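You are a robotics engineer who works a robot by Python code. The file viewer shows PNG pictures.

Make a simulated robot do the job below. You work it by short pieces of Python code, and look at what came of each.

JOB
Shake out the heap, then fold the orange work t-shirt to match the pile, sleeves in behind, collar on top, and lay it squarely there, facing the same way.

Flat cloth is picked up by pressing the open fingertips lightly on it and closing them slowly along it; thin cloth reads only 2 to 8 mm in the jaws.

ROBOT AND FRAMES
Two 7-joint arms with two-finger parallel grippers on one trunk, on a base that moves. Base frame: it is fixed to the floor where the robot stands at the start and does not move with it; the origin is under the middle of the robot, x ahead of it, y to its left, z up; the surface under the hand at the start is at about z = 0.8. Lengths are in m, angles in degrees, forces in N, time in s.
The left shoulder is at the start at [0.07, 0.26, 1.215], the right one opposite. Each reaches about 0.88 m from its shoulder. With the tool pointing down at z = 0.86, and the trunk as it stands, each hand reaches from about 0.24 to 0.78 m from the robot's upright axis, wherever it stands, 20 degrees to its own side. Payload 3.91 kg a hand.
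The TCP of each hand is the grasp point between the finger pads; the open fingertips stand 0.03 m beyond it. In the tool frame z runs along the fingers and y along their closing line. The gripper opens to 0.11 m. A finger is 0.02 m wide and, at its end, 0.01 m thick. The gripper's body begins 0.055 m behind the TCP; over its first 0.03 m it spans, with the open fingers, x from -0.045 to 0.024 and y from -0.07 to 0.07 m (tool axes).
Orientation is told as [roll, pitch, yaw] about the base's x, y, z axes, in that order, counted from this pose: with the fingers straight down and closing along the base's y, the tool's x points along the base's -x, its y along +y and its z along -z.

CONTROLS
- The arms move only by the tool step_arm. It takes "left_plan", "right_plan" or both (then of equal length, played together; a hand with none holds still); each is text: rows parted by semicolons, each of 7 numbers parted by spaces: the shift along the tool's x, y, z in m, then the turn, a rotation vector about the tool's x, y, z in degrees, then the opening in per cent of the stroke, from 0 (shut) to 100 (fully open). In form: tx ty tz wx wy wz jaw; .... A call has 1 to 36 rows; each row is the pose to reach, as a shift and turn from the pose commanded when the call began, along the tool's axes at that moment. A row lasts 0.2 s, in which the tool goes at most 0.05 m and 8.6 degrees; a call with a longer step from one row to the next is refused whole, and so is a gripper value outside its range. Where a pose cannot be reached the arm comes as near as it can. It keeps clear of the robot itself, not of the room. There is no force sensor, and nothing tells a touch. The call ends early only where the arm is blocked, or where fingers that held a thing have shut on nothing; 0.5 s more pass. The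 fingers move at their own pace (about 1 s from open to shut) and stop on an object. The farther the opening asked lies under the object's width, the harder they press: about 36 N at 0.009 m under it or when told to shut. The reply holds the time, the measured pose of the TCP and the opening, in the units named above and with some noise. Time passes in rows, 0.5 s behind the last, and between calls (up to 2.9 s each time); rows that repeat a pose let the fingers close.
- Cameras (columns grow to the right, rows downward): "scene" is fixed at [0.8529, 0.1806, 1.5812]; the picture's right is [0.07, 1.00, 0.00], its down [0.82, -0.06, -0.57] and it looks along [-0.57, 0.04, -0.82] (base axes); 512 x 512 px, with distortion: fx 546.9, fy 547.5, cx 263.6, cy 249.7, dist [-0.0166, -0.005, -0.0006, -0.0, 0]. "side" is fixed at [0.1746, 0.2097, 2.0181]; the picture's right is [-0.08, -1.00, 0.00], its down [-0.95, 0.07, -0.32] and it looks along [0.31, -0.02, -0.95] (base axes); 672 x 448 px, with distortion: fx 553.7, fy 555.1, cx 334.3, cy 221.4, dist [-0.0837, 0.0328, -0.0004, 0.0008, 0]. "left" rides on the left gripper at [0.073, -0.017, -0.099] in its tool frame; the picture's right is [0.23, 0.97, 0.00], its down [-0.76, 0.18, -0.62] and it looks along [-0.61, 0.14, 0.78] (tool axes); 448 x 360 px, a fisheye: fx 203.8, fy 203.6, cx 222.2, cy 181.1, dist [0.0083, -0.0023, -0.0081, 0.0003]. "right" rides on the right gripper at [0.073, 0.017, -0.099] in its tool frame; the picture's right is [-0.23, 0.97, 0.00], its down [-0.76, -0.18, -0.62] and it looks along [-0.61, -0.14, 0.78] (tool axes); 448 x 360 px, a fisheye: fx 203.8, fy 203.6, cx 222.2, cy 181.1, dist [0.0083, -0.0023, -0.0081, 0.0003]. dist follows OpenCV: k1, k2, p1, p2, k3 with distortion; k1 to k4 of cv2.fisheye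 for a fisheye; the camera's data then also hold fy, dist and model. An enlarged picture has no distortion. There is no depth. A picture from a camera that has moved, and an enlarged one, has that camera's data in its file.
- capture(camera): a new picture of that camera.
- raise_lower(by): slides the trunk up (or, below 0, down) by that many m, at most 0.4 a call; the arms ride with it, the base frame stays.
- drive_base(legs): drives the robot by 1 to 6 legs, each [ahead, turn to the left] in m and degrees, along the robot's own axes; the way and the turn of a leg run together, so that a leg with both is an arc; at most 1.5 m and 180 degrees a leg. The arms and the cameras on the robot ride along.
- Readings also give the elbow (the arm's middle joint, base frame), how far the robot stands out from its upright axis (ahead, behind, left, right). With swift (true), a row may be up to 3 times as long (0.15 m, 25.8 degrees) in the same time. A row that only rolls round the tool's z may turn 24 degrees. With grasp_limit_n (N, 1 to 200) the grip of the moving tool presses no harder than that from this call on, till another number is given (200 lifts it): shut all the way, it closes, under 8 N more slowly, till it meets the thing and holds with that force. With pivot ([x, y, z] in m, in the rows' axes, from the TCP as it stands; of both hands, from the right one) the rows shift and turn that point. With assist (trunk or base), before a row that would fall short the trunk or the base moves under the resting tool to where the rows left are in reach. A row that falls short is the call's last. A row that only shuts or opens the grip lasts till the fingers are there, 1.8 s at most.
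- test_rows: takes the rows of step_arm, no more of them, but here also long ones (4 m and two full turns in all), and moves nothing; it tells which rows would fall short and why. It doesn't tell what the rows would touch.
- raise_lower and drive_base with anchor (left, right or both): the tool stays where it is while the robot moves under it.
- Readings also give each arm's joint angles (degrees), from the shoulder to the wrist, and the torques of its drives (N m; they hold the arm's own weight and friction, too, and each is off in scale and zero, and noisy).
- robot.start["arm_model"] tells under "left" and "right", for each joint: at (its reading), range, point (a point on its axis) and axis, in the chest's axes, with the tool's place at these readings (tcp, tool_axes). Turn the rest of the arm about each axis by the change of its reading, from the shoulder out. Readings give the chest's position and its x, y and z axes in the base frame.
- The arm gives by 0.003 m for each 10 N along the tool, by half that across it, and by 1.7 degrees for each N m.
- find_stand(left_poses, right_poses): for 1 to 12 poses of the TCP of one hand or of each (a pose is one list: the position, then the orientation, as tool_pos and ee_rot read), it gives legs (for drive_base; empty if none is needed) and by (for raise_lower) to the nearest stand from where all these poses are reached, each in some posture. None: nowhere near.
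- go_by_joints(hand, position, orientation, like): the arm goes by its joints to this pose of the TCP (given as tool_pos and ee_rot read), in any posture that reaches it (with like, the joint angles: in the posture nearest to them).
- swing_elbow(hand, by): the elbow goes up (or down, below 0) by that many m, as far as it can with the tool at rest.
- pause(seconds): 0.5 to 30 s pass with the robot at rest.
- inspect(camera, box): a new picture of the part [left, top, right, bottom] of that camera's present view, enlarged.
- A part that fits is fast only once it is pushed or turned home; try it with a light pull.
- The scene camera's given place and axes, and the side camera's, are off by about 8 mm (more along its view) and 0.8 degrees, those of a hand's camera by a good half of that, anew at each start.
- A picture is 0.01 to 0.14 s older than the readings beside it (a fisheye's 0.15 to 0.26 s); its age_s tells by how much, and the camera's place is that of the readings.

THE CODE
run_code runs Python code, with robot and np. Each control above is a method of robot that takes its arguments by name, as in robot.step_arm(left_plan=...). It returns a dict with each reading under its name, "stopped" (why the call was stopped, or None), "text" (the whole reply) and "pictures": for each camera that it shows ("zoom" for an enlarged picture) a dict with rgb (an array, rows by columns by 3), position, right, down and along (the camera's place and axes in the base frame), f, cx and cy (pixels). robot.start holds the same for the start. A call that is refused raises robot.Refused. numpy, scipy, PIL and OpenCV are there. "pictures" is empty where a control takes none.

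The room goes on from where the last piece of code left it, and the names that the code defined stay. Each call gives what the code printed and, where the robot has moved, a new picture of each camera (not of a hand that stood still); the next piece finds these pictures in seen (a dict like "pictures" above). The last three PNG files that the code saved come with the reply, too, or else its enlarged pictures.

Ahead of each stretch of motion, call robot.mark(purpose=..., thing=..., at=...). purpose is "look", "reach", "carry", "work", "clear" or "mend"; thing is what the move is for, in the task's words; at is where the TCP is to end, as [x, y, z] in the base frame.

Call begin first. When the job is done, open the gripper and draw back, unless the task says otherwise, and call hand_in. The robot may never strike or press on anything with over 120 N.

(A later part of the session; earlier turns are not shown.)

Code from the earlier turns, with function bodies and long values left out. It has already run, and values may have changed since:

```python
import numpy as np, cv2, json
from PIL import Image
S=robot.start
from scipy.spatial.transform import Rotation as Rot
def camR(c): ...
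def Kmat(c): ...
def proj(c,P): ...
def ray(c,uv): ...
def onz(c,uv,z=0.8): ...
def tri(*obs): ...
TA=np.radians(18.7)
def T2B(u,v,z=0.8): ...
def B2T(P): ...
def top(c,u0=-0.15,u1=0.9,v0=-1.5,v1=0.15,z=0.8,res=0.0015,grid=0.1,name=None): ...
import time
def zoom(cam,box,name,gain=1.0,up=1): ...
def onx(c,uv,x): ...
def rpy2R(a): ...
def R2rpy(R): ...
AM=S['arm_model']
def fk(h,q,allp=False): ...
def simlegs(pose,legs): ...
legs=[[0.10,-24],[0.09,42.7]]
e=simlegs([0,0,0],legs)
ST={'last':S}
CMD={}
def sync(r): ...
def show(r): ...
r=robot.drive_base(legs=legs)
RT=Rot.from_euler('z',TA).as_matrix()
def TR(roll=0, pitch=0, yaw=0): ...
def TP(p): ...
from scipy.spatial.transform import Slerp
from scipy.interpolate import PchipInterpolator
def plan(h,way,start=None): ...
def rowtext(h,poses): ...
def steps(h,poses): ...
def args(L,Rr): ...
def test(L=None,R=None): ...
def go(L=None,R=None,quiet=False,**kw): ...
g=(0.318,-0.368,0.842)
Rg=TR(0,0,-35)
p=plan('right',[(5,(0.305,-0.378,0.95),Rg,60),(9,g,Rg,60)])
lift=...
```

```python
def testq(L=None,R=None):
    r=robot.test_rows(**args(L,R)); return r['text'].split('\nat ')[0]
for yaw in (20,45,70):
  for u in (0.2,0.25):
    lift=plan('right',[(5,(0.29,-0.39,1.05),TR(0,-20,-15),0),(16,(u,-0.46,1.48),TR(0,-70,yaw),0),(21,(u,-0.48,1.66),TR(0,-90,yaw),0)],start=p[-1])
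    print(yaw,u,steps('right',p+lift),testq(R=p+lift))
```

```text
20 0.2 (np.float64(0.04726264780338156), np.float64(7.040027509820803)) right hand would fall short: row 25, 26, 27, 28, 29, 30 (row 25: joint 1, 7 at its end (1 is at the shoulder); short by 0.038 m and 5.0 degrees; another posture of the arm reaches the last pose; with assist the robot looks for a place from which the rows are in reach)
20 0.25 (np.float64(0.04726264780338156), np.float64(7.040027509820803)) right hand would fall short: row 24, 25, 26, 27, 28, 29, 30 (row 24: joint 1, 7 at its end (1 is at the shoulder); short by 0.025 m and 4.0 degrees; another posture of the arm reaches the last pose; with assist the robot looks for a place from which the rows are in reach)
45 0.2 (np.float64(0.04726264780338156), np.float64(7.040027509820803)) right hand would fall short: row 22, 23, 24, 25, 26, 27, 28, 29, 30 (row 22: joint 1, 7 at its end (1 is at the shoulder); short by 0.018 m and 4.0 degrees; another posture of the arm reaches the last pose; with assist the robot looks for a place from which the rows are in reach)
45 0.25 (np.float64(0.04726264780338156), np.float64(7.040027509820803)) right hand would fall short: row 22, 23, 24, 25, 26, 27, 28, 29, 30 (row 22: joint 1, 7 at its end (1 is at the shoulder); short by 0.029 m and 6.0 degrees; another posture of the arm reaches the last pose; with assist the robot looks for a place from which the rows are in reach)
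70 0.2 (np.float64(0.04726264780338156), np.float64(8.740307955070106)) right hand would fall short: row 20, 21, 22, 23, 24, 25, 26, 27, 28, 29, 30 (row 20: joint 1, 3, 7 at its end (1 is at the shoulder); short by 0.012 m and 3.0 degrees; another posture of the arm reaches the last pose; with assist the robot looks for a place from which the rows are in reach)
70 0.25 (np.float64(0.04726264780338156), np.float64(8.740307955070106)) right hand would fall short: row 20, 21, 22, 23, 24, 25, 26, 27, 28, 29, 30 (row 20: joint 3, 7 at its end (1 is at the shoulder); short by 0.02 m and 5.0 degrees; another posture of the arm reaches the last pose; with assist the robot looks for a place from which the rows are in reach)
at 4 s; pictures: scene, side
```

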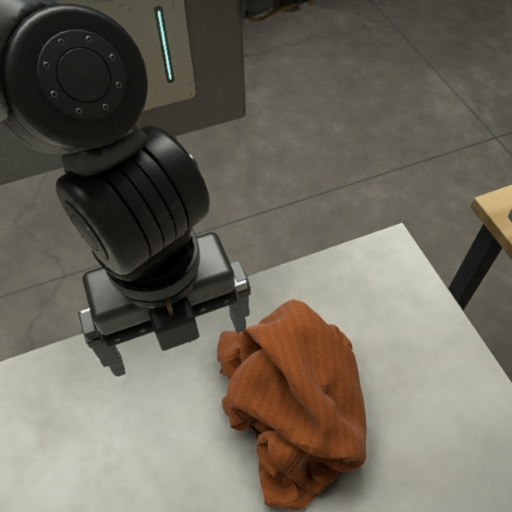

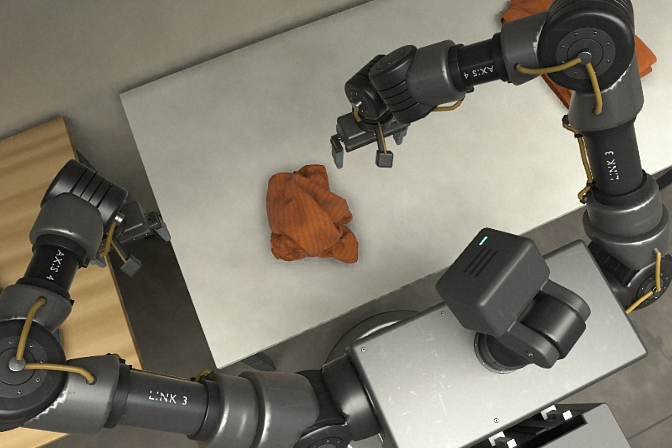

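```python
from scipy.optimize import least_squares
LO=np.array(AM['left']['range'])[:,0]; HI=np.array(AM['left']['range'])[:,1]
def rodr(a,th):
    K=np.array([[0,-a[2],a[1]],[a[2],0,-a[0]],[-a[1],a[0],0]]); return np.eye(3)+np.sin(th)*K+(1-np.cos(th))*K@K
AX={h:np.array(AM[h]['axis'])/np.linalg.norm(AM[h]['axis'],axis=1,keepdims=True) for h in AM}; PT={h:np.array(AM[h]['point']) for h in AM}
def fk(h,q,allp=False):
    m=AM[h]; R=np.eye(3); t=np.zeros(3); pts=[]; axs=[]
    for i in range(7):
        a=AX[h][i]; p=PT[h][i]; pts.append(R@p+t); axs.append(R@a)
        Ri=rodr(a,np.radians(q[i]-m['at'][i])); t=R@(p-Ri@p)+t; R=R@Ri
    P=R@np.array(m['tcp'])+t; RR=R@np.array(m['tool_axes']).T
    return (P,RR,np.array(pts),np.array(axs)) if allp else (P,RR)
def ik(h,P,R,q0,it=40,null=0.15):
    q=np.array(q0,float)
    for k in range(it):
        p,RR,pts,axs=fk(h,q,True)
        e=np.r_[P-p,0.2*Rot.from_matrix(R@RR.T).as_rotvec()]
        J=np.r_[np.cross(axs,p-pts).T,0.2*axs.T]
        x=(2*q-LO-HI)/(HI-LO); g=-x**5
        Ji=J.T@np.linalg.inv(J@J.T+1e-4*np.eye(6))
        dq=Ji@e+(null*(np.eye(7)-Ji@J)@g if k<it-6 else 0)
        dq*=min(1,0.3/max(np.abs(dq).max(),1e-9))
        q=np.clip(q+np.degrees(dq),LO,HI)
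    p,RR,pts,axs=fk(h,q,True)
    return q,np.linalg.norm(P-p),np.degrees(Rot.from_matrix(R@RR.T).magnitude()),pts
def tochest(P,R,r=None):
    r=r or ST['last']; C=np.array(r['chest axes']); return C@(P-np.array(r['chest position'])),C@R
rng=np.random.default_rng(0)
def sols(h,P,R,n=10):
    out=[]
    for i in range(n):
        q,e,a,pts=ik(h,P,R,LO+(HI-LO)*rng.uniform(0.1,0.9,7),60)
        if e<0.002 and a<1 and not any(np.abs(q-o[0]).max()<20 for o in out): out.append((q,np.minimum(q-LO,HI-q).min(),pts[3]))
    return sorted(out,key=lambda o:-o[1])
for nm,P,rp in [('down0',(0.5,-0.1,-0.38),(0,0,0)),('down90',(0.5,-0.1,-0.38),(0,0,90)),('down-90',(0.5,-0.1,-0.38),(0,0,-90)),('down180',(0.5,-0.1,-0.38),(0,0,180)),
   ('fwd cam below',(0.47,-0.15,0.35),(0,-80,0)),('fwd cam above',(0.47,-0.15,0.35),(0,80,180)),('45 cam below',(0.45,-0.15,0.15),(0,-45,0))]:
    print(nm)
    for q,m,el in sols('right',np.array(P),rpy2R(rp)): print('   ',q.round(0),round(m),el.round(2))
```

```text
down0
down90
    [  89.   12. -113.   93.  -67.   -3.   82.] 17 [ 0.45 -0.31 -0.02]
down-90
down180
    [  89.   11. -113.   93.  -67.   -3.   -8.] 17 [ 0.45 -0.31 -0.02]
fwd cam below
    [165.  22. -97. 104. -83.  -6. 171.] 1 [ 0.17 -0.37  0.35]
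fwd cam above
    [ 167.   22. -100.  104.  -80.   -5.   -8.] 3 [ 0.16 -0.37  0.35]
45 cam below
at 4 s; pictures: none, as the robot has not moved
```

```python
def sols0(h,P,R,n=40,sep=18):
    out=[]
    for i in range(n):
        q,e,a,pts=ik(h,P,R,LO+(HI-LO)*rng.uniform(0.05,0.95,7),35,0.0)
        if e<0.002 and a<1 and not any(np.abs(q-o[0]).max()<sep for o in out): out.append((q,np.minimum(q-LO,HI-q).min(),pts[3]))
    return sorted(out,key=lambda o:o[0][2])
for nm,P,rp in [('down180',(0.56,0.06,-0.38),(0,0,145)),('fwd cam above',(0.47,-0.1,0.35),(0,80,180)),('45',(0.47,-0.1,0.1),(0,45,180)),('down near',(0.35,-0.3,-0.38),(0,0,180))]:
    print(nm)
    for q,m,el in sols0('right',np.array(P),rpy2R(rp)): print('   ',q.round(0),round(m),el.round(2))
```

```text
down180
    [  92.  -20. -132.   55.  -54.   25.   28.] 3 [ 0.42 -0.11 -0.01]
    [ 79. -17. -95.  38. -80.  -5.   1.] 4 [ 0.41 -0.12 -0.07]
    [  41.  -21.  -37.   61.   36. -108. -138.] 2 [ 0.32 -0.11 -0.24]
    [  39.  -21.  -32.   64.   18. -108. -125.] 2 [ 0.31 -0.11 -0.25]
fwd cam above
    [ 170.   14. -104.  101.  -76.   -3.   -4.] 0 [ 0.14 -0.32  0.37]
45
    [147.  16. -94. 120. -84.   9.  14.] 0 [ 0.28 -0.34  0.31]
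down near
    [  95.   43. -130.  132.  -59.  -21.   -8.] 12 [ 0.36 -0.5   0.01]
    [ 72.  50. -95. 132. -84. -21.  -8.] 0 [ 0.32 -0.53 -0.08]
    [104. -17. 147. 132.  39. -21.  -8.] 0 [ 0.43 -0.16  0.06]
at 4 s; pictures: none, as the robot has not moved
```

```python
Rg=TR(0,0,150); pre=(0.318,-0.372,0.95)
Pc,Rc=tochest(TP(pre),Rg)
print(ik('right',Pc,Rc,[100,-10,-125,70,-55,20,25],40,0.1)[:3])
p=plan('right',[(4,(0.27,-0.42,1.07),TR(0,0,-80),80),(8,(0.31,-0.38,1.0),TR(0,0,-170),65),(10,pre,Rg,60)])
print(steps('right',p))
dn=plan('right',[(4,g,Rg,60)],start=p[-1])
lift=plan('right',[(5,(0.29,-0.40,1.03),TR(0,10,160),0),(14,(0.24,-0.48,1.40),TR(0,55,200),0),(17,(0.24,-0.5,1.50),TR(0,65,205),0)],start=dn[-1])
print(testq(R=p+dn+lift))
```

```text
(array([ 102.1463,  -15.7203, -117.3102,   61.2599,  -67.9676,   24.6858,
         19.179 ]), np.float64(2.2794291821878792e-14), np.float64(9.68634609309202e-12))
(np.float64(0.026991928028931328), np.float64(22.500000000000025))
right hand would fall short: row 9, 10, 11, 12, 13, 14, 15, 16, 17, 18, 19, 20, 21, 22, 23, 24 (row 9: the arm would meet the robot's body; short by 0.012 m and 161.0 degrees; another posture of the arm reaches the last pose; with assist the robot looks for a place from which the rows are in reach)
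at 4 s; pictures: scene, side
```

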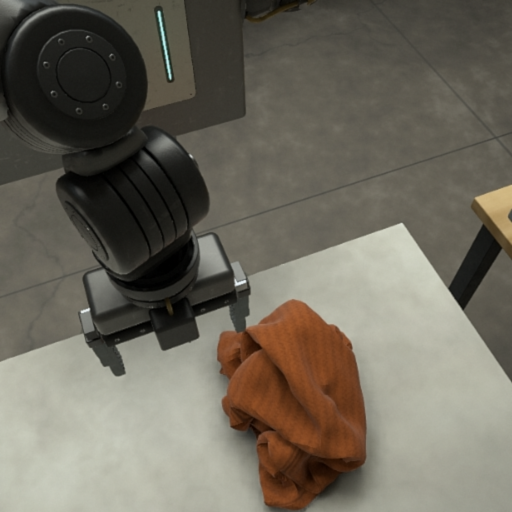

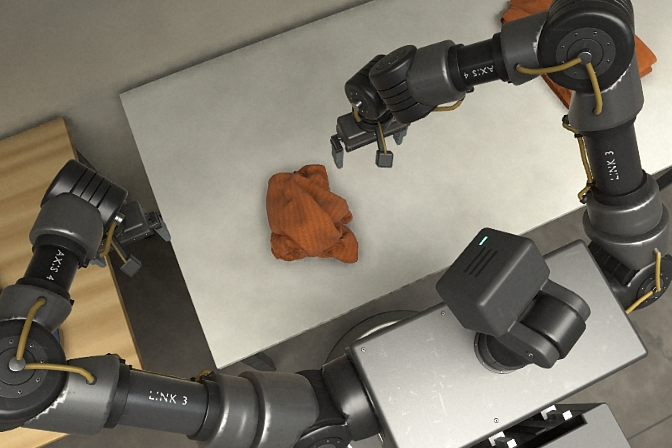

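```python
def rowtext(h,poses):
    p,R,j=CMD[h]; out=[]; prev=np.zeros(3)
    for P,RR,J in poses:
        t=R.T@(P-p); w=Rot.from_matrix(R.T@RR).as_rotvec(degrees=True); n=np.linalg.norm(w)
        if n>1e-6:
            w2=w*(n-360)/n
            if np.linalg.norm(w2-prev)<np.linalg.norm(w-prev): w=w2
        prev=w
        out.append('%.5f %.5f %.5f %.3f %.3f %.3f %.2f'%(*t,*w,J))
    return '; '.join(out)
def joints(h,pT,R,like=None):
    kw={'like':[float(x) for x in like]} if like is not None else {}
    r=robot.go_by_joints(hand=h,position=TP(pT).tolist(),orientation=R2rpy(R).tolist(),**kw); ST['last']=r
    CMD[h]=[np.array(r[h+'_tool_pos']),rpy2R(r[h+'_ee_rot']),CMD[h][2]] if r['stopped'] else [TP(pT),R,CMD[h][2]]
    show(r); return r
robot.mark(purpose='reach',thing='heap (orange work t-shirt)',at=TP(g).tolist())
r=joints('right',(0.32,-0.375,0.975),Rg,[104,-15,-118,63,-68,24,19])
```

```text
t 7.9 stopped None
left T [0.2112 0.0061 1.1092] rpy(T) [0.  0.2 0.2] w 0.1099 q [-30.1, 133.4, 26.9, 111.0, -65.2, 29.9, 139.2] tq [13.53, 11.12, 8.03, -3.5, 0.17, 0.19, -0.05] elb [-0.01  0.09  1.44]
right T [ 0.32   -0.3751  0.9747] rpy(T) [ -0.1   0.1 149.8] w 0.1099 q [103.8, -15.0, -114.6, 61.1, -71.2, 25.0, 17.7] tq [26.46, 4.03, 5.99, -0.79, -0.08, 0.14, 0.17] elb [ 0.18 -0.57  1.29]
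base T [-0.2438 -0.434 ] 0.1 chest z 1.2163
at 8 s; pictures: scene, right, side
```

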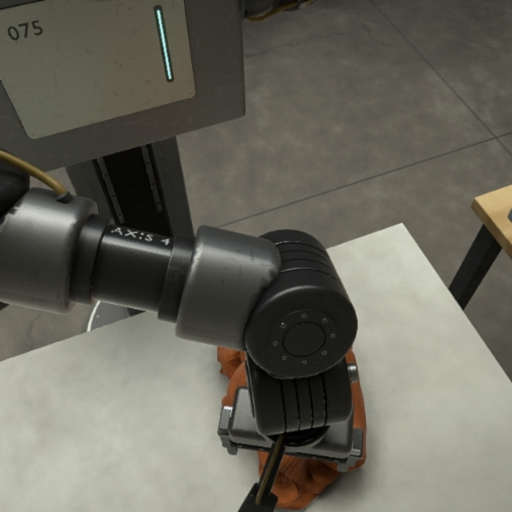

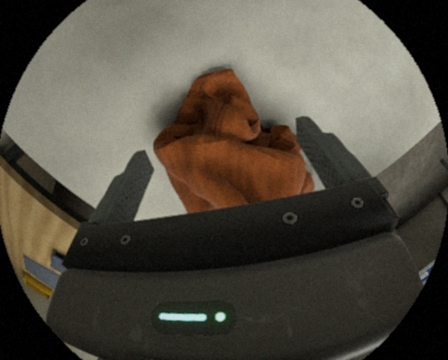

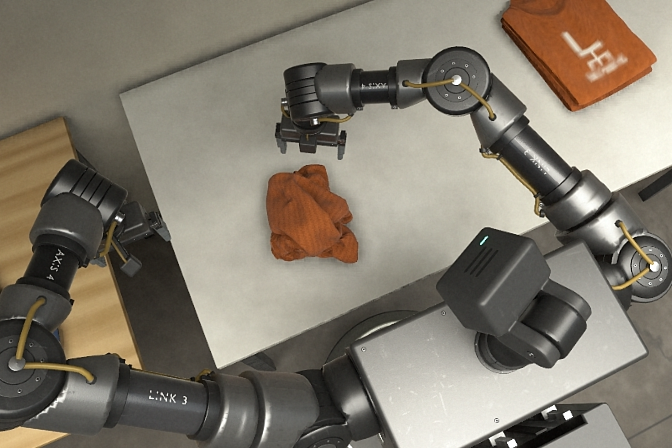

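```python
z9=zoom('right',[165,55,285,165],'a.png',2.0,2)
print(proj(z9,[TP(g),[0.7124,0.2639,0.8021],[0.7188,0.1905,0.8009]])*2)
dn=plan('right',[(4,g,Rg,55)])
lift=plan('right',[(5,(0.29,-0.40,1.03),TR(0,10,160),0),(14,(0.26,-0.48,1.40),TR(0,55,200),0),(17,(0.26,-0.5,1.50),TR(0,65,205),0)],start=dn[-1])
print(testq(R=dn+lift))
```

```text
[[402.501  526.4829]
 [160.6894 456.2115]
 [477.5456 254.8935]]
every row is in reach
at 8 s; pictures: scene, side, a.png
```

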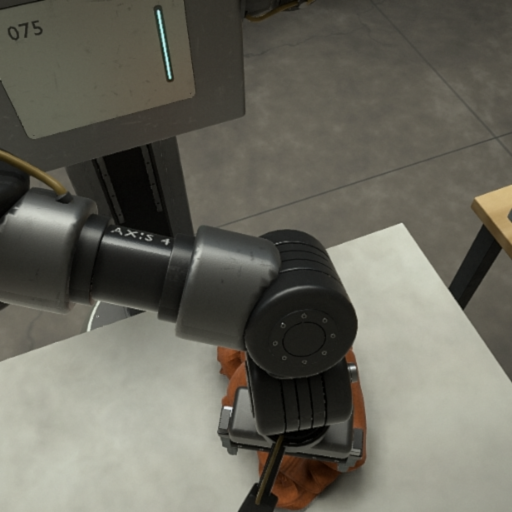

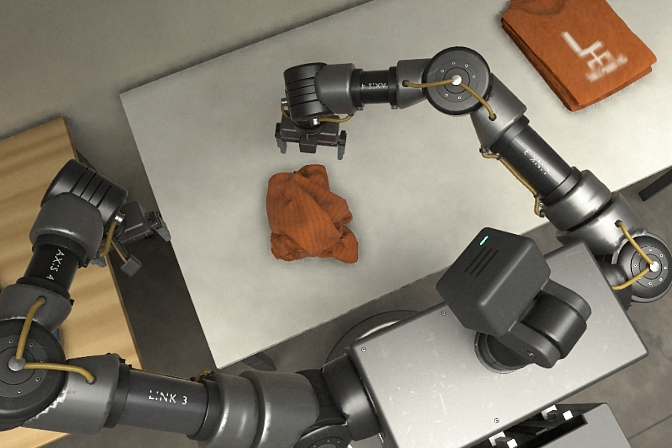

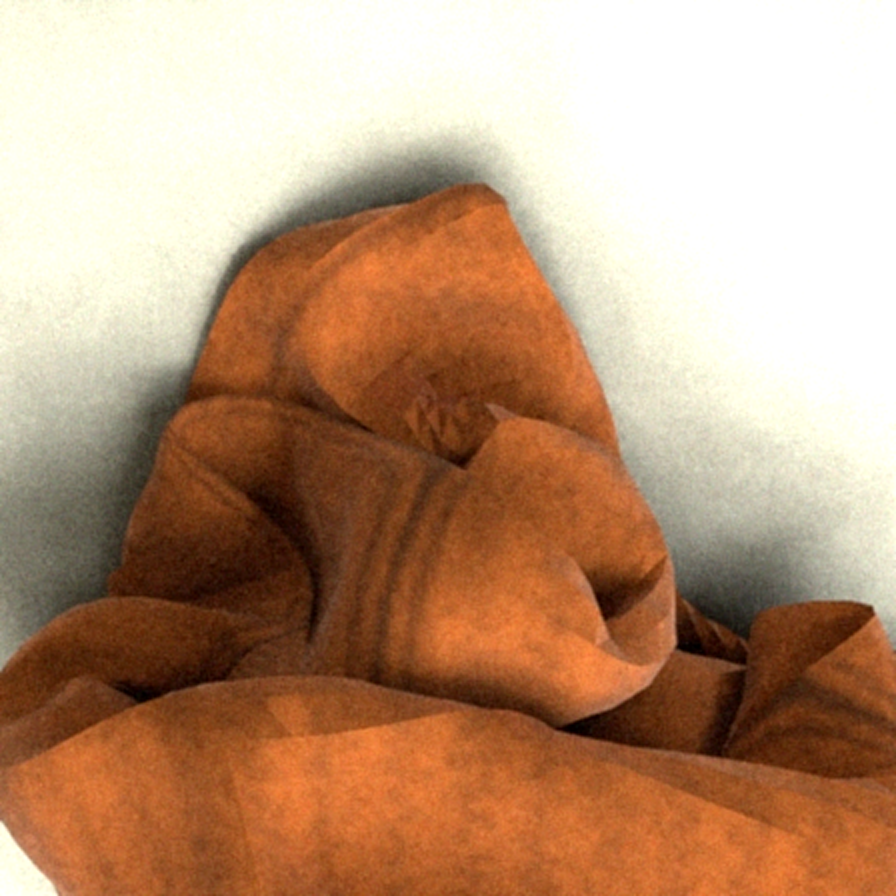

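```python
g=(0.322,-0.368,0.842)
dn=plan('right',[(4,g,Rg,55)])
cl=plan('right',[(4,None,None,0),(6,None,None,0)],start=dn[-1])
r=go(R=dn+cl)
```

```text
right meas-cmd (T) [ 0.0002  0.0002 -0.0001]
t 16.5 stopped None
left T [0.2112 0.0062 1.1092] rpy(T) [0.  0.2 0.2] w 0.1099 q [-30.1, 133.4, 26.9, 111.0, -65.2, 29.9, 139.2] tq [13.55, 10.79, 8.08, -3.31, 0.2, 0.17, -0.08] elb [-0.01  0.09  1.44]
right T [ 0.3222 -0.3678  0.8419] rpy(T) [  0.1   0.2 149.8] w 0.0078 q [88.7, -19.9, -123.0, 48.7, -63.7, 19.7, 14.0] tq [25.68, 2.04, 5.0, 0.14, 0.0, 0.13, 0.15] elb [ 0.18 -0.54  1.19]
base T [-0.2438 -0.434 ] 0.1 chest z 1.2163
at 17 s; pictures: scene, right, side
```

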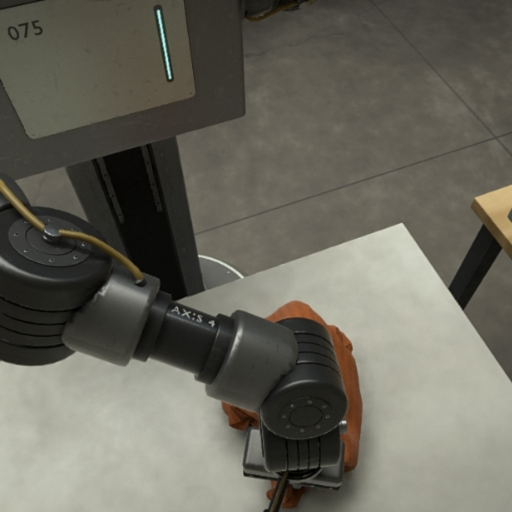

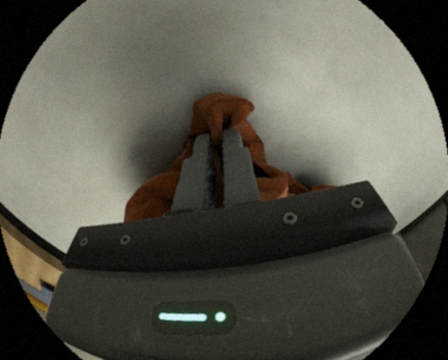

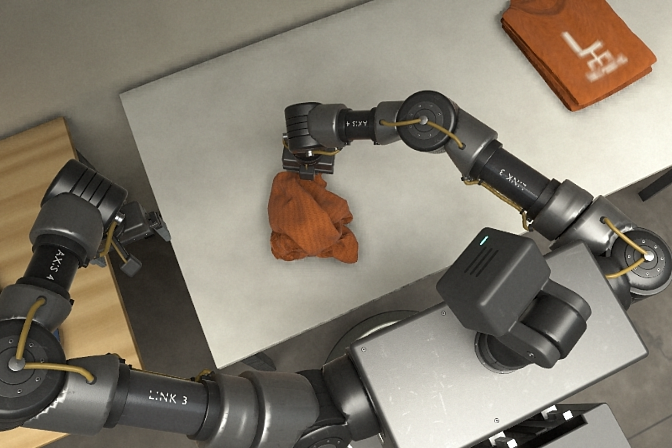

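```python
lift=plan('right',[(5,(0.29,-0.38,1.03),TR(0,10,160),0),(15,(0.21,-0.42,1.40),TR(0,55,205),0)])
print(steps('right',lift),testq(R=lift))
robot.mark(purpose='work',thing='heap (lift and shake out)',at=TP((0.21,-0.42,1.60)).tolist())
r=go(R=lift)
def trunk(by,**kw):
    r=robot.raise_lower(by=by,**kw); sync(r); show(r); return r
if not r['stopped'] and r['right_width']>0.001: r=trunk(0.2)
```

```text
(np.float64(0.03828919054808838), np.float64(6.279942961983813)) every row is in reach
right meas-cmd (T) [-0.0004 -0.0004 -0.0001]
t 20.0 stopped None
left T [0.2112 0.0057 1.1094] rpy(T) [0.  0.2 0.2] w 0.1099 q [-30.0, 133.4, 26.9, 111.0, -65.3, 30.0, 139.2] tq [13.91, 10.92, 7.93, -3.26, 0.17, 0.13, -0.02] elb [-0.01  0.09  1.44]
right T [ 0.2096 -0.4204  1.3999] rpy(T) [  -0.2   54.8 -155.4] w 0.0076 q [152.6, 12.6, -91.0, 110.5, -67.7, 6.7, -3.7] tq [14.12, 4.96, 5.6, -3.04, 0.18, -0.78, 0.23] elb [ 0.   -0.75  1.55]
base T [-0.2438 -0.434 ] 0.1 chest z 1.2157
t 23.1 stopped None
left T [0.2117 0.0065 1.3084] rpy(T) [0.  0.2 0.2] w 0.1099 q [-30.0, 133.4, 26.9, 111.0, -65.3, 30.0, 139.1] tq [13.99, 10.87, 8.23, -3.56, 0.08, 0.23, -0.07] elb [-0.01  0.09  1.64]
right T [ 0.2107 -0.4199  1.5996] rpy(T) [  -0.3   54.8 -155.5] w 0.0076 q [152.5, 12.6, -90.8, 110.3, -68.0, 6.7, -3.8] tq [14.87, 4.78, 5.39, -3.49, 0.21, -0.61, 0.24] elb [ 0.   -0.75  1.75]
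base T [-0.2438 -0.434 ] 0.1 chest z 1.415
at 23 s; pictures: scene, right, left, side
```

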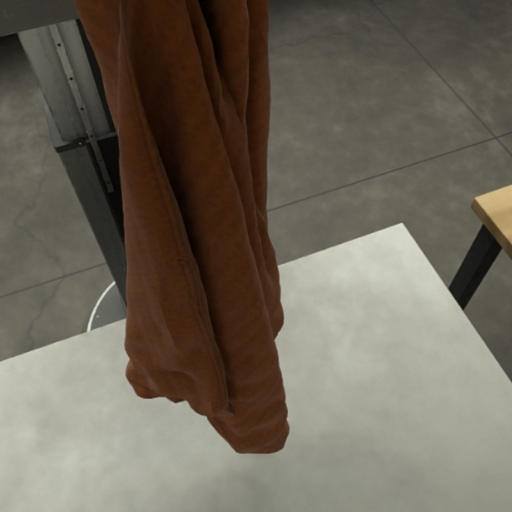

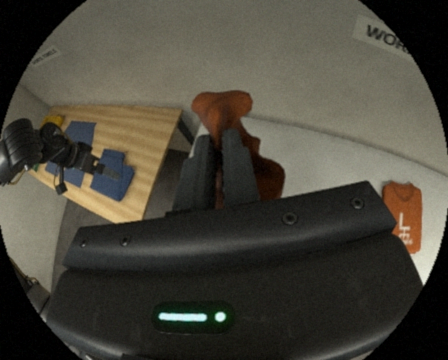

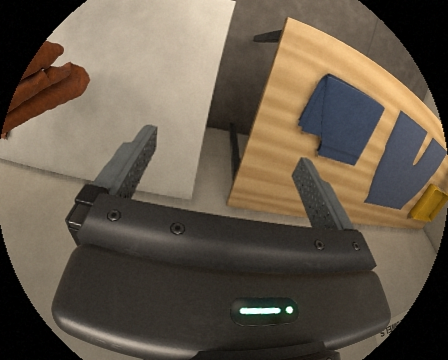

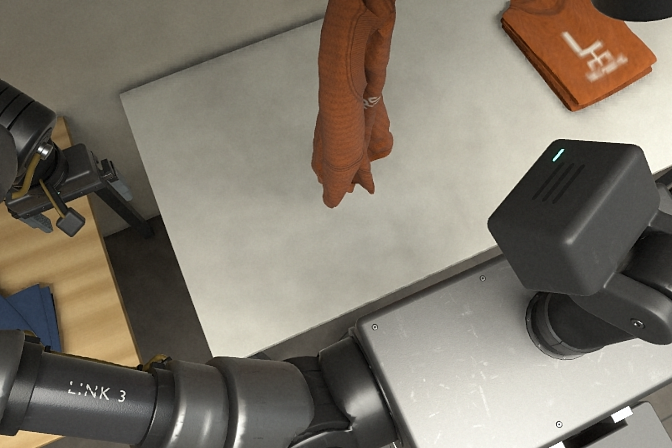

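```python
za=zoom('side',[260,0,460,215],'a.png',1.5,2)
zb=zoom('right',[170,75,300,215],'b.png',2.0,2)
zc=zoom('scene',[60,0,340,470],'c.png',2.0,1.7)
print(proj(seen['side'],[TP((0.21,-0.42,z)) for z in (1.6,1.5,1.4,1.3,1.2,1.0,0.85)]))
print(proj(seen['scene'],[TP((0.21,-0.42,z)) for z in (1.5,1.4,1.3,1.2,1.0,0.85)]))
```

```text
[[376.276  -65.0128]
 [370.2093   3.6635]
 [365.6402  55.275 ]
 [362.0808  95.3857]
 [359.2342 127.3933]
 [354.9752 175.1589]
 [352.6191 201.5147]]
[[  96.8499 -156.6863]
 [ 143.3885   64.8366]
 [ 169.9595  189.8551]
 [ 186.9891  269.572 ]
 [ 207.478   365.0873]
 [ 216.8718  408.7309]]
at 25 s; pictures: a.png, b.png, c.png
```

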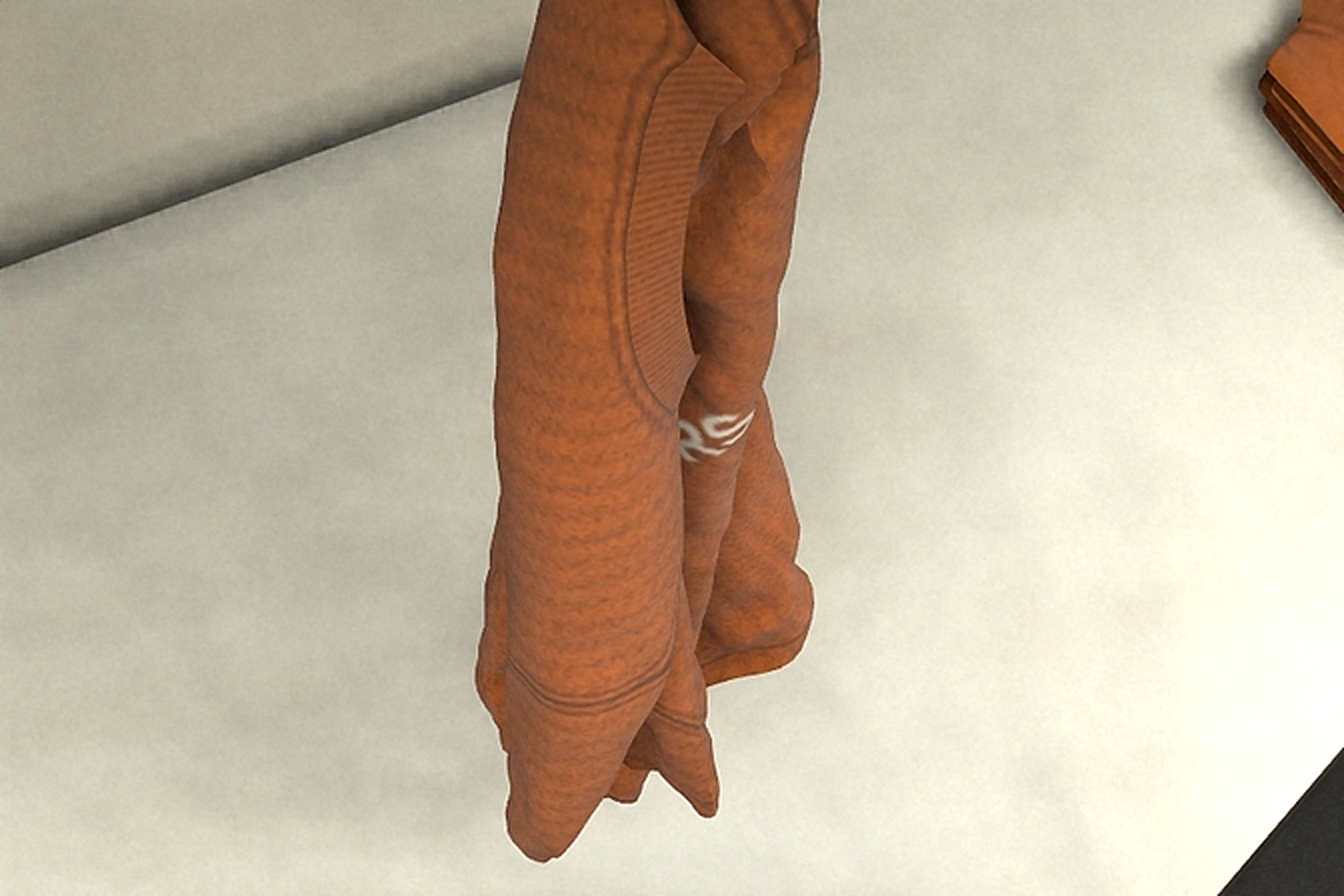

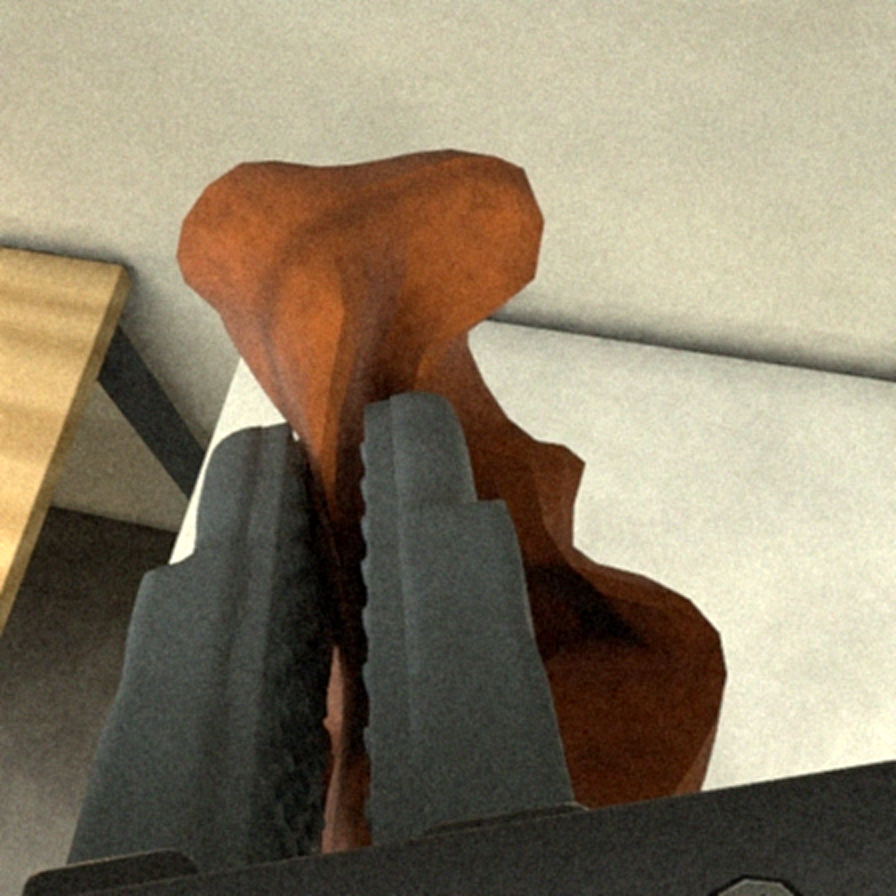

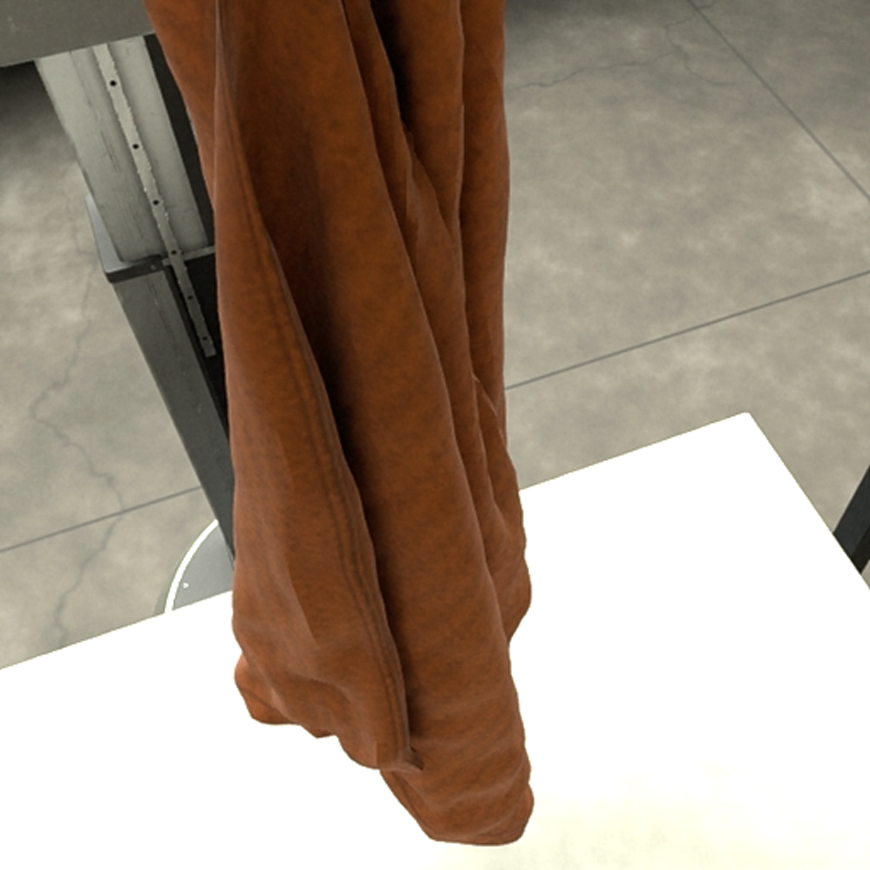

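```python
za=zoom('side',[315,60,405,140],'a.png',1.6,2)
zb=zoom('side',[315,0,405,70],'b.png',1.6,2)
zc=zoom('left',[0,30,110,150],'c.png',1.8,2)
```

```text
at 25 s; pictures: a.png, b.png, c.png
```

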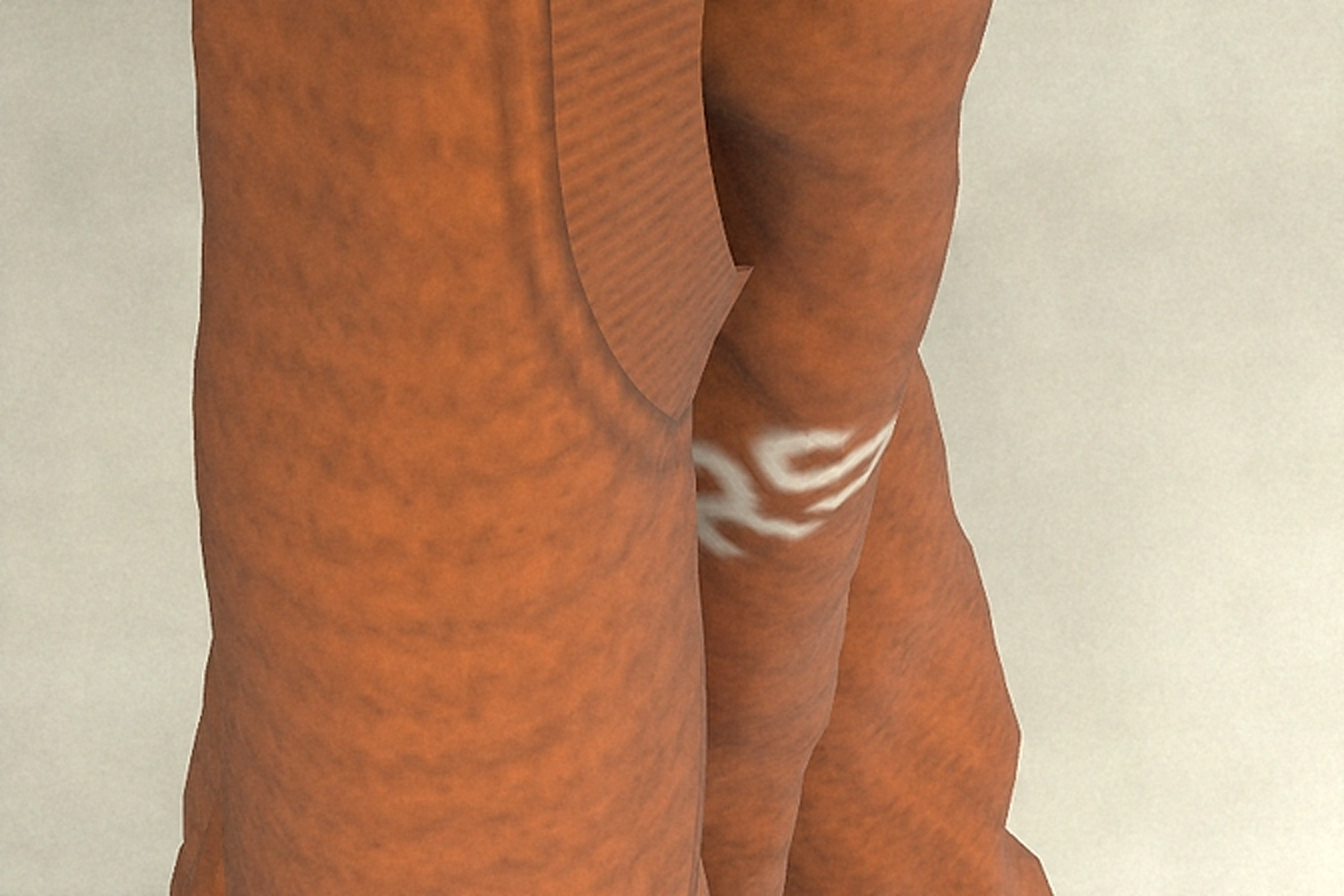

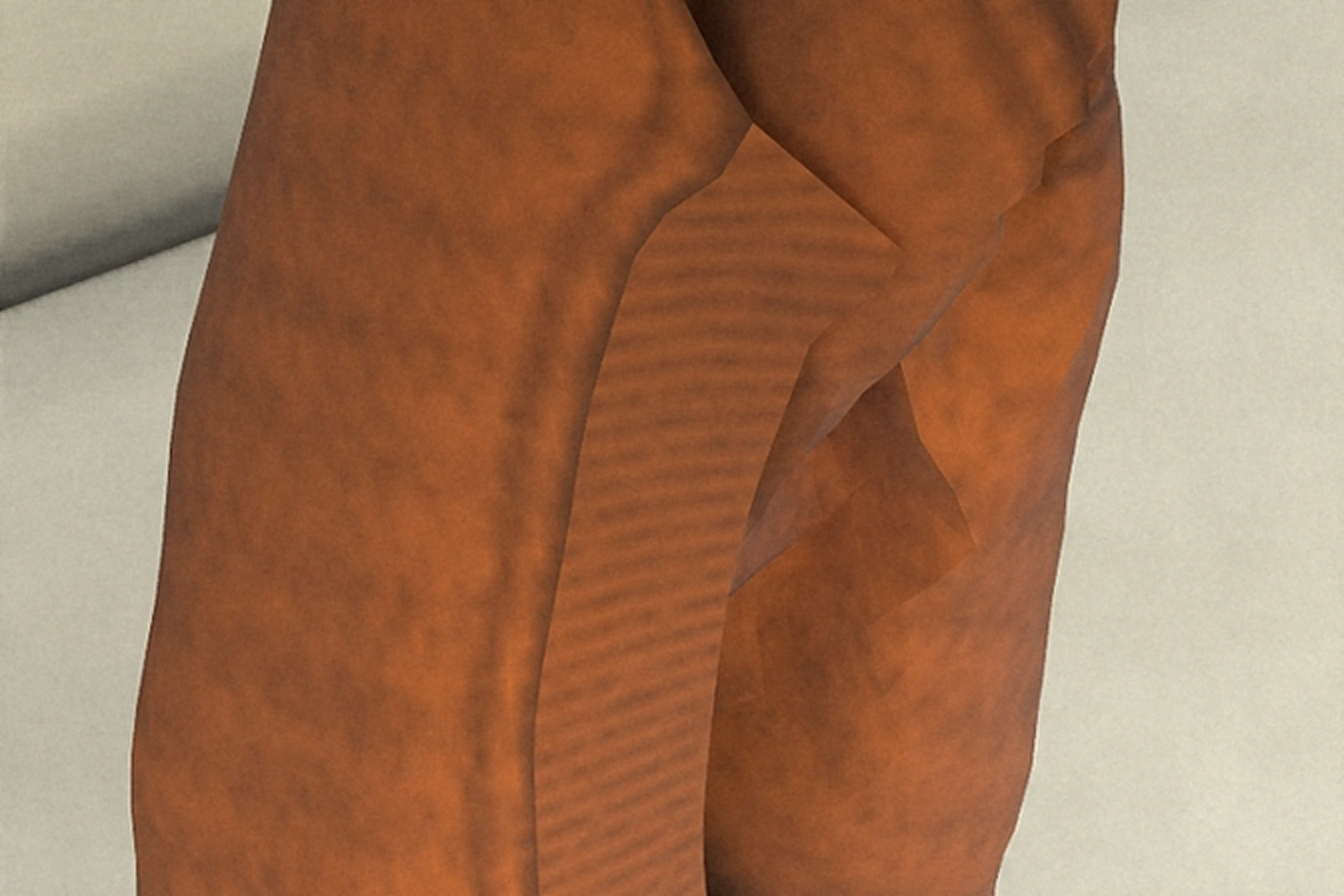

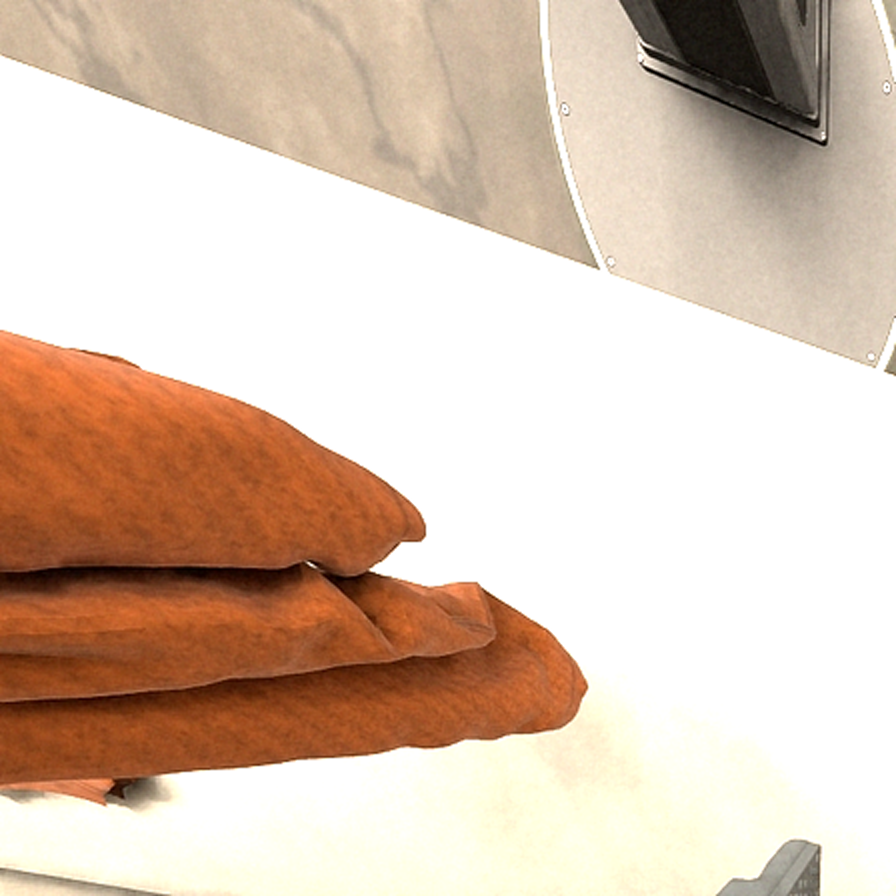

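```python
def orient(zaz,tilt,xaz):
    """tool z leans by tilt from straight down toward azimuth zaz; tool x (camera side) had azimuth xaz when upright (table frame)"""
    Rv=rpy2R([0,0,xaz-180]); a=np.radians(zaz)
    ax=np.array([np.sin(a),-np.cos(a),0])
    return RT@Rot.from_rotvec(ax*np.radians(tilt)).as_matrix()@Rv
print(np.abs(orient(25,55,25)-TR(0,55,205)).max())
for tilt in (30,45):
  rot=plan('right',[(16,(0.22,-0.50,1.60),orient(20,tilt,-95),0)])
  print(steps('right',rot),testq(R=rot))
  print(ik('right',*tochest(rot[-1][0],rot[-1][1]),ST['last']['right_joint angles'],40,0.1)[:3])
for P,R in [((0.15,-0.27,1.22),orient(-70,75,-70)),((0.2,-0.44,1.2),orient(-70,75,-70)),((0.25,-0.2,1.5),orient(-10,40,-80))]:
    print(P)
    for q,m,el in sols0('left',*tochest(TP(P),R),n=30): print('   ',q.round(0),round(m),el.round(2))
```

```text
2.220446049250313e-16
(np.float64(0.005038906475779162), np.float64(7.504985329447649)) every row is in reach
(array([ 156.4874,   14.138 , -102.6703,   94.9814,  -72.3231,   37.6407,
         93.4284]), np.float64(2.7894008272968645e-16), np.float64(4.503266886015501e-14))
(np.float64(0.005038906475779162), np.float64(7.388988339227291)) every row is in reach
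(array([153.8704,  19.965 , -94.3937, 108.3111, -71.7641,  19.0627,
       103.7367]), np.float64(1.1443916996305594e-16), np.float64(7.166361666783498e-14))
(0.15, -0.27, 1.22)
    [  90.   69. -127.  139.   10.   -1. -118.] 5 [ 0.23  0.6  -0.02]
    [  33.   69.  -52.  139.  -19.   -1. -115.] 5 [ 0.17  0.6  -0.12]
    [  12.   50.  -10.  140.  -51.    1. -112.] 4 [ 0.15  0.55 -0.24]
    [  11.   32.   10.  141.  -77.    3. -110.] 3 [ 0.16  0.46 -0.31]
(0.2, -0.44, 1.2)
    [  97.   23. -147.  128.   44.  -24. -110.] 0 [0.43 0.39 0.02]
    [  87.   32. -128.  128.   25.  -23. -111.] 16 [ 0.4   0.44 -0.03]
    [  70.   39. -100.  128.    3.  -23. -113.] 16 [ 0.36  0.47 -0.11]
    [  48.   37.  -68.  128.  -22.  -23. -115.] 16 [ 0.32  0.47 -0.2 ]
    [  33.   29.  -43.  128.  -44.  -24. -117.] 16 [ 0.28  0.42 -0.27]
    [  26.   18.  -26.  128.  -62.  -25. -118.] 16 [ 0.25  0.37 -0.32]
(0.25, -0.2, 1.5)
    [ 163.   36. -127.  124.  -56.   14.  -83.] 7 [0.18 0.46 0.3 ]
    [140.  42. -91. 123. -84.  11. -85.] 0 [0.27 0.49 0.23]
    [-13. 147.  45. 124. -48.  14. -82.] 0 [0.16 0.45 0.32]
    [-28. 140.  71. 124. -70.  12. -84.] 7 [0.22 0.48 0.27]
at 25 s; pictures: scene, side
```

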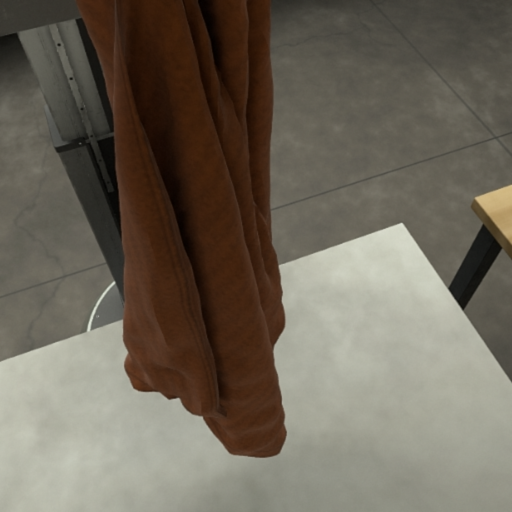

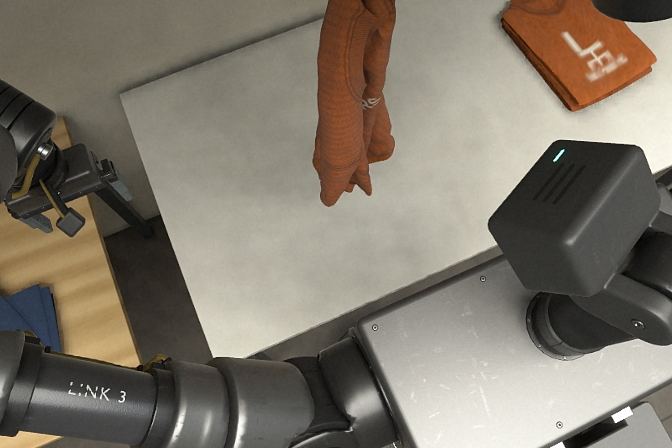

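```python
RL=orient(-65,80,115)
for q,m,el in sols0('left',*tochest(TP((0.13,-0.27,1.22)),RL),n=25): print('   ',q.round(0),round(m),el.round(2))
rot=plan('right',[(2,(0.212,-0.425,1.60),orient(25,53,17),0),(15,(0.22,-0.495,1.60),orient(20,41,-87),0),(17,(0.22,-0.50,1.60),orient(20,40,-95),0)])
print(steps('right',rot))
robot.mark(purpose='work',thing='orange work t-shirt (turn its free shoulder to the left hand)',at=rot[-1][0].tolist())
r=go(R=rot)
```

```text
[  93.   65. -147.  144.   31.   -4.   51.] 0 [ 0.25  0.6  -0.02]
    [  67.   73. -109.  143.   13.   -5.   54.] 1 [ 0.2   0.61 -0.06]
    [ 42.  73. -77. 143.   3.  -6.  56.] 1 [ 0.17  0.61 -0.1 ]
    [ 27.  71. -58. 143.  -5.  -6.  57.] 1 [ 0.15  0.61 -0.12]
    [  6.  61. -23. 143. -24.  -5.  61.] 1 [ 0.12  0.58 -0.19]
    [ -0.  45.  -1. 144. -49.  -3.  65.] 0 [ 0.1   0.53 -0.27]
(np.float64(0.006537744493892199), np.float64(7.9214988298369775))
right meas-cmd (T) [-0.0005  0.0001  0.0008]
t 28.6 stopped None
left T [0.211  0.0065 1.3091] rpy(T) [0.  0.2 0.2] w 0.1099 q [-30.0, 133.4, 26.9, 111.0, -65.3, 29.9, 139.1] tq [13.46, 10.88, 8.04, -3.51, 0.21, 0.16, -0.03] elb [-0.01  0.09  1.64]
right T [ 0.2195 -0.4999  1.6008] rpy(T) [-37.4 -15.5  90.9] w 0.0076 q [154.0, 18.5, -95.7, 103.8, -72.8, 24.8, 99.7] tq [14.62, 3.31, 5.61, -3.13, 0.57, -0.4, 0.26] elb [-0.01 -0.79  1.75]
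base T [-0.2438 -0.434 ] 0.1 chest z 1.4155
at 29 s; pictures: scene, right, side
```

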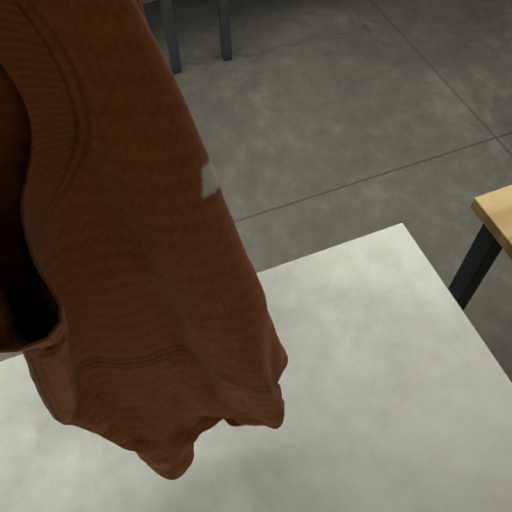

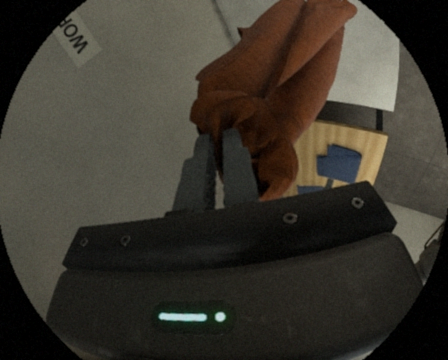

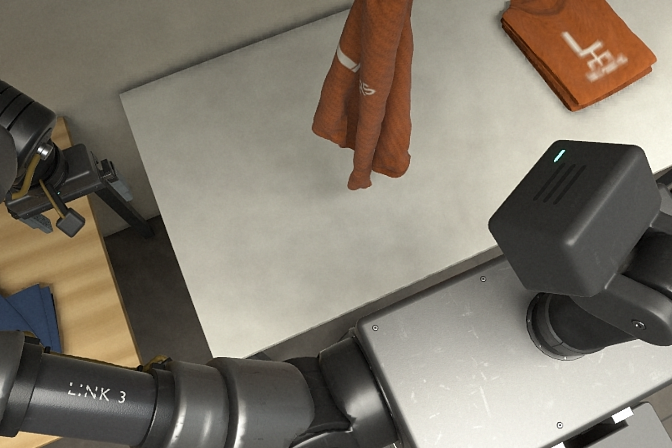

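```python
def cap(c):
    r=robot.capture(camera=c); return r['pictures'][c], r.get('t')
ims=[]
for i in range(6):
    a,t=cap('side'); b,t2=cap('scene'); print(t,t2)
    ims.append(np.vstack([cv2.resize(a['rgb'][0:230,260:490],(345,345)),cv2.resize(np.clip(b['rgb']*1.6,0,255).astype(np.uint8),(345,345))]))
    time.sleep(0.5)
Image.fromarray(np.hstack(ims)).save('a.png')
```

```text
None None
None None
None None
None None
None None
None None
at 32 s; pictures: none, as the robot has not moved
```

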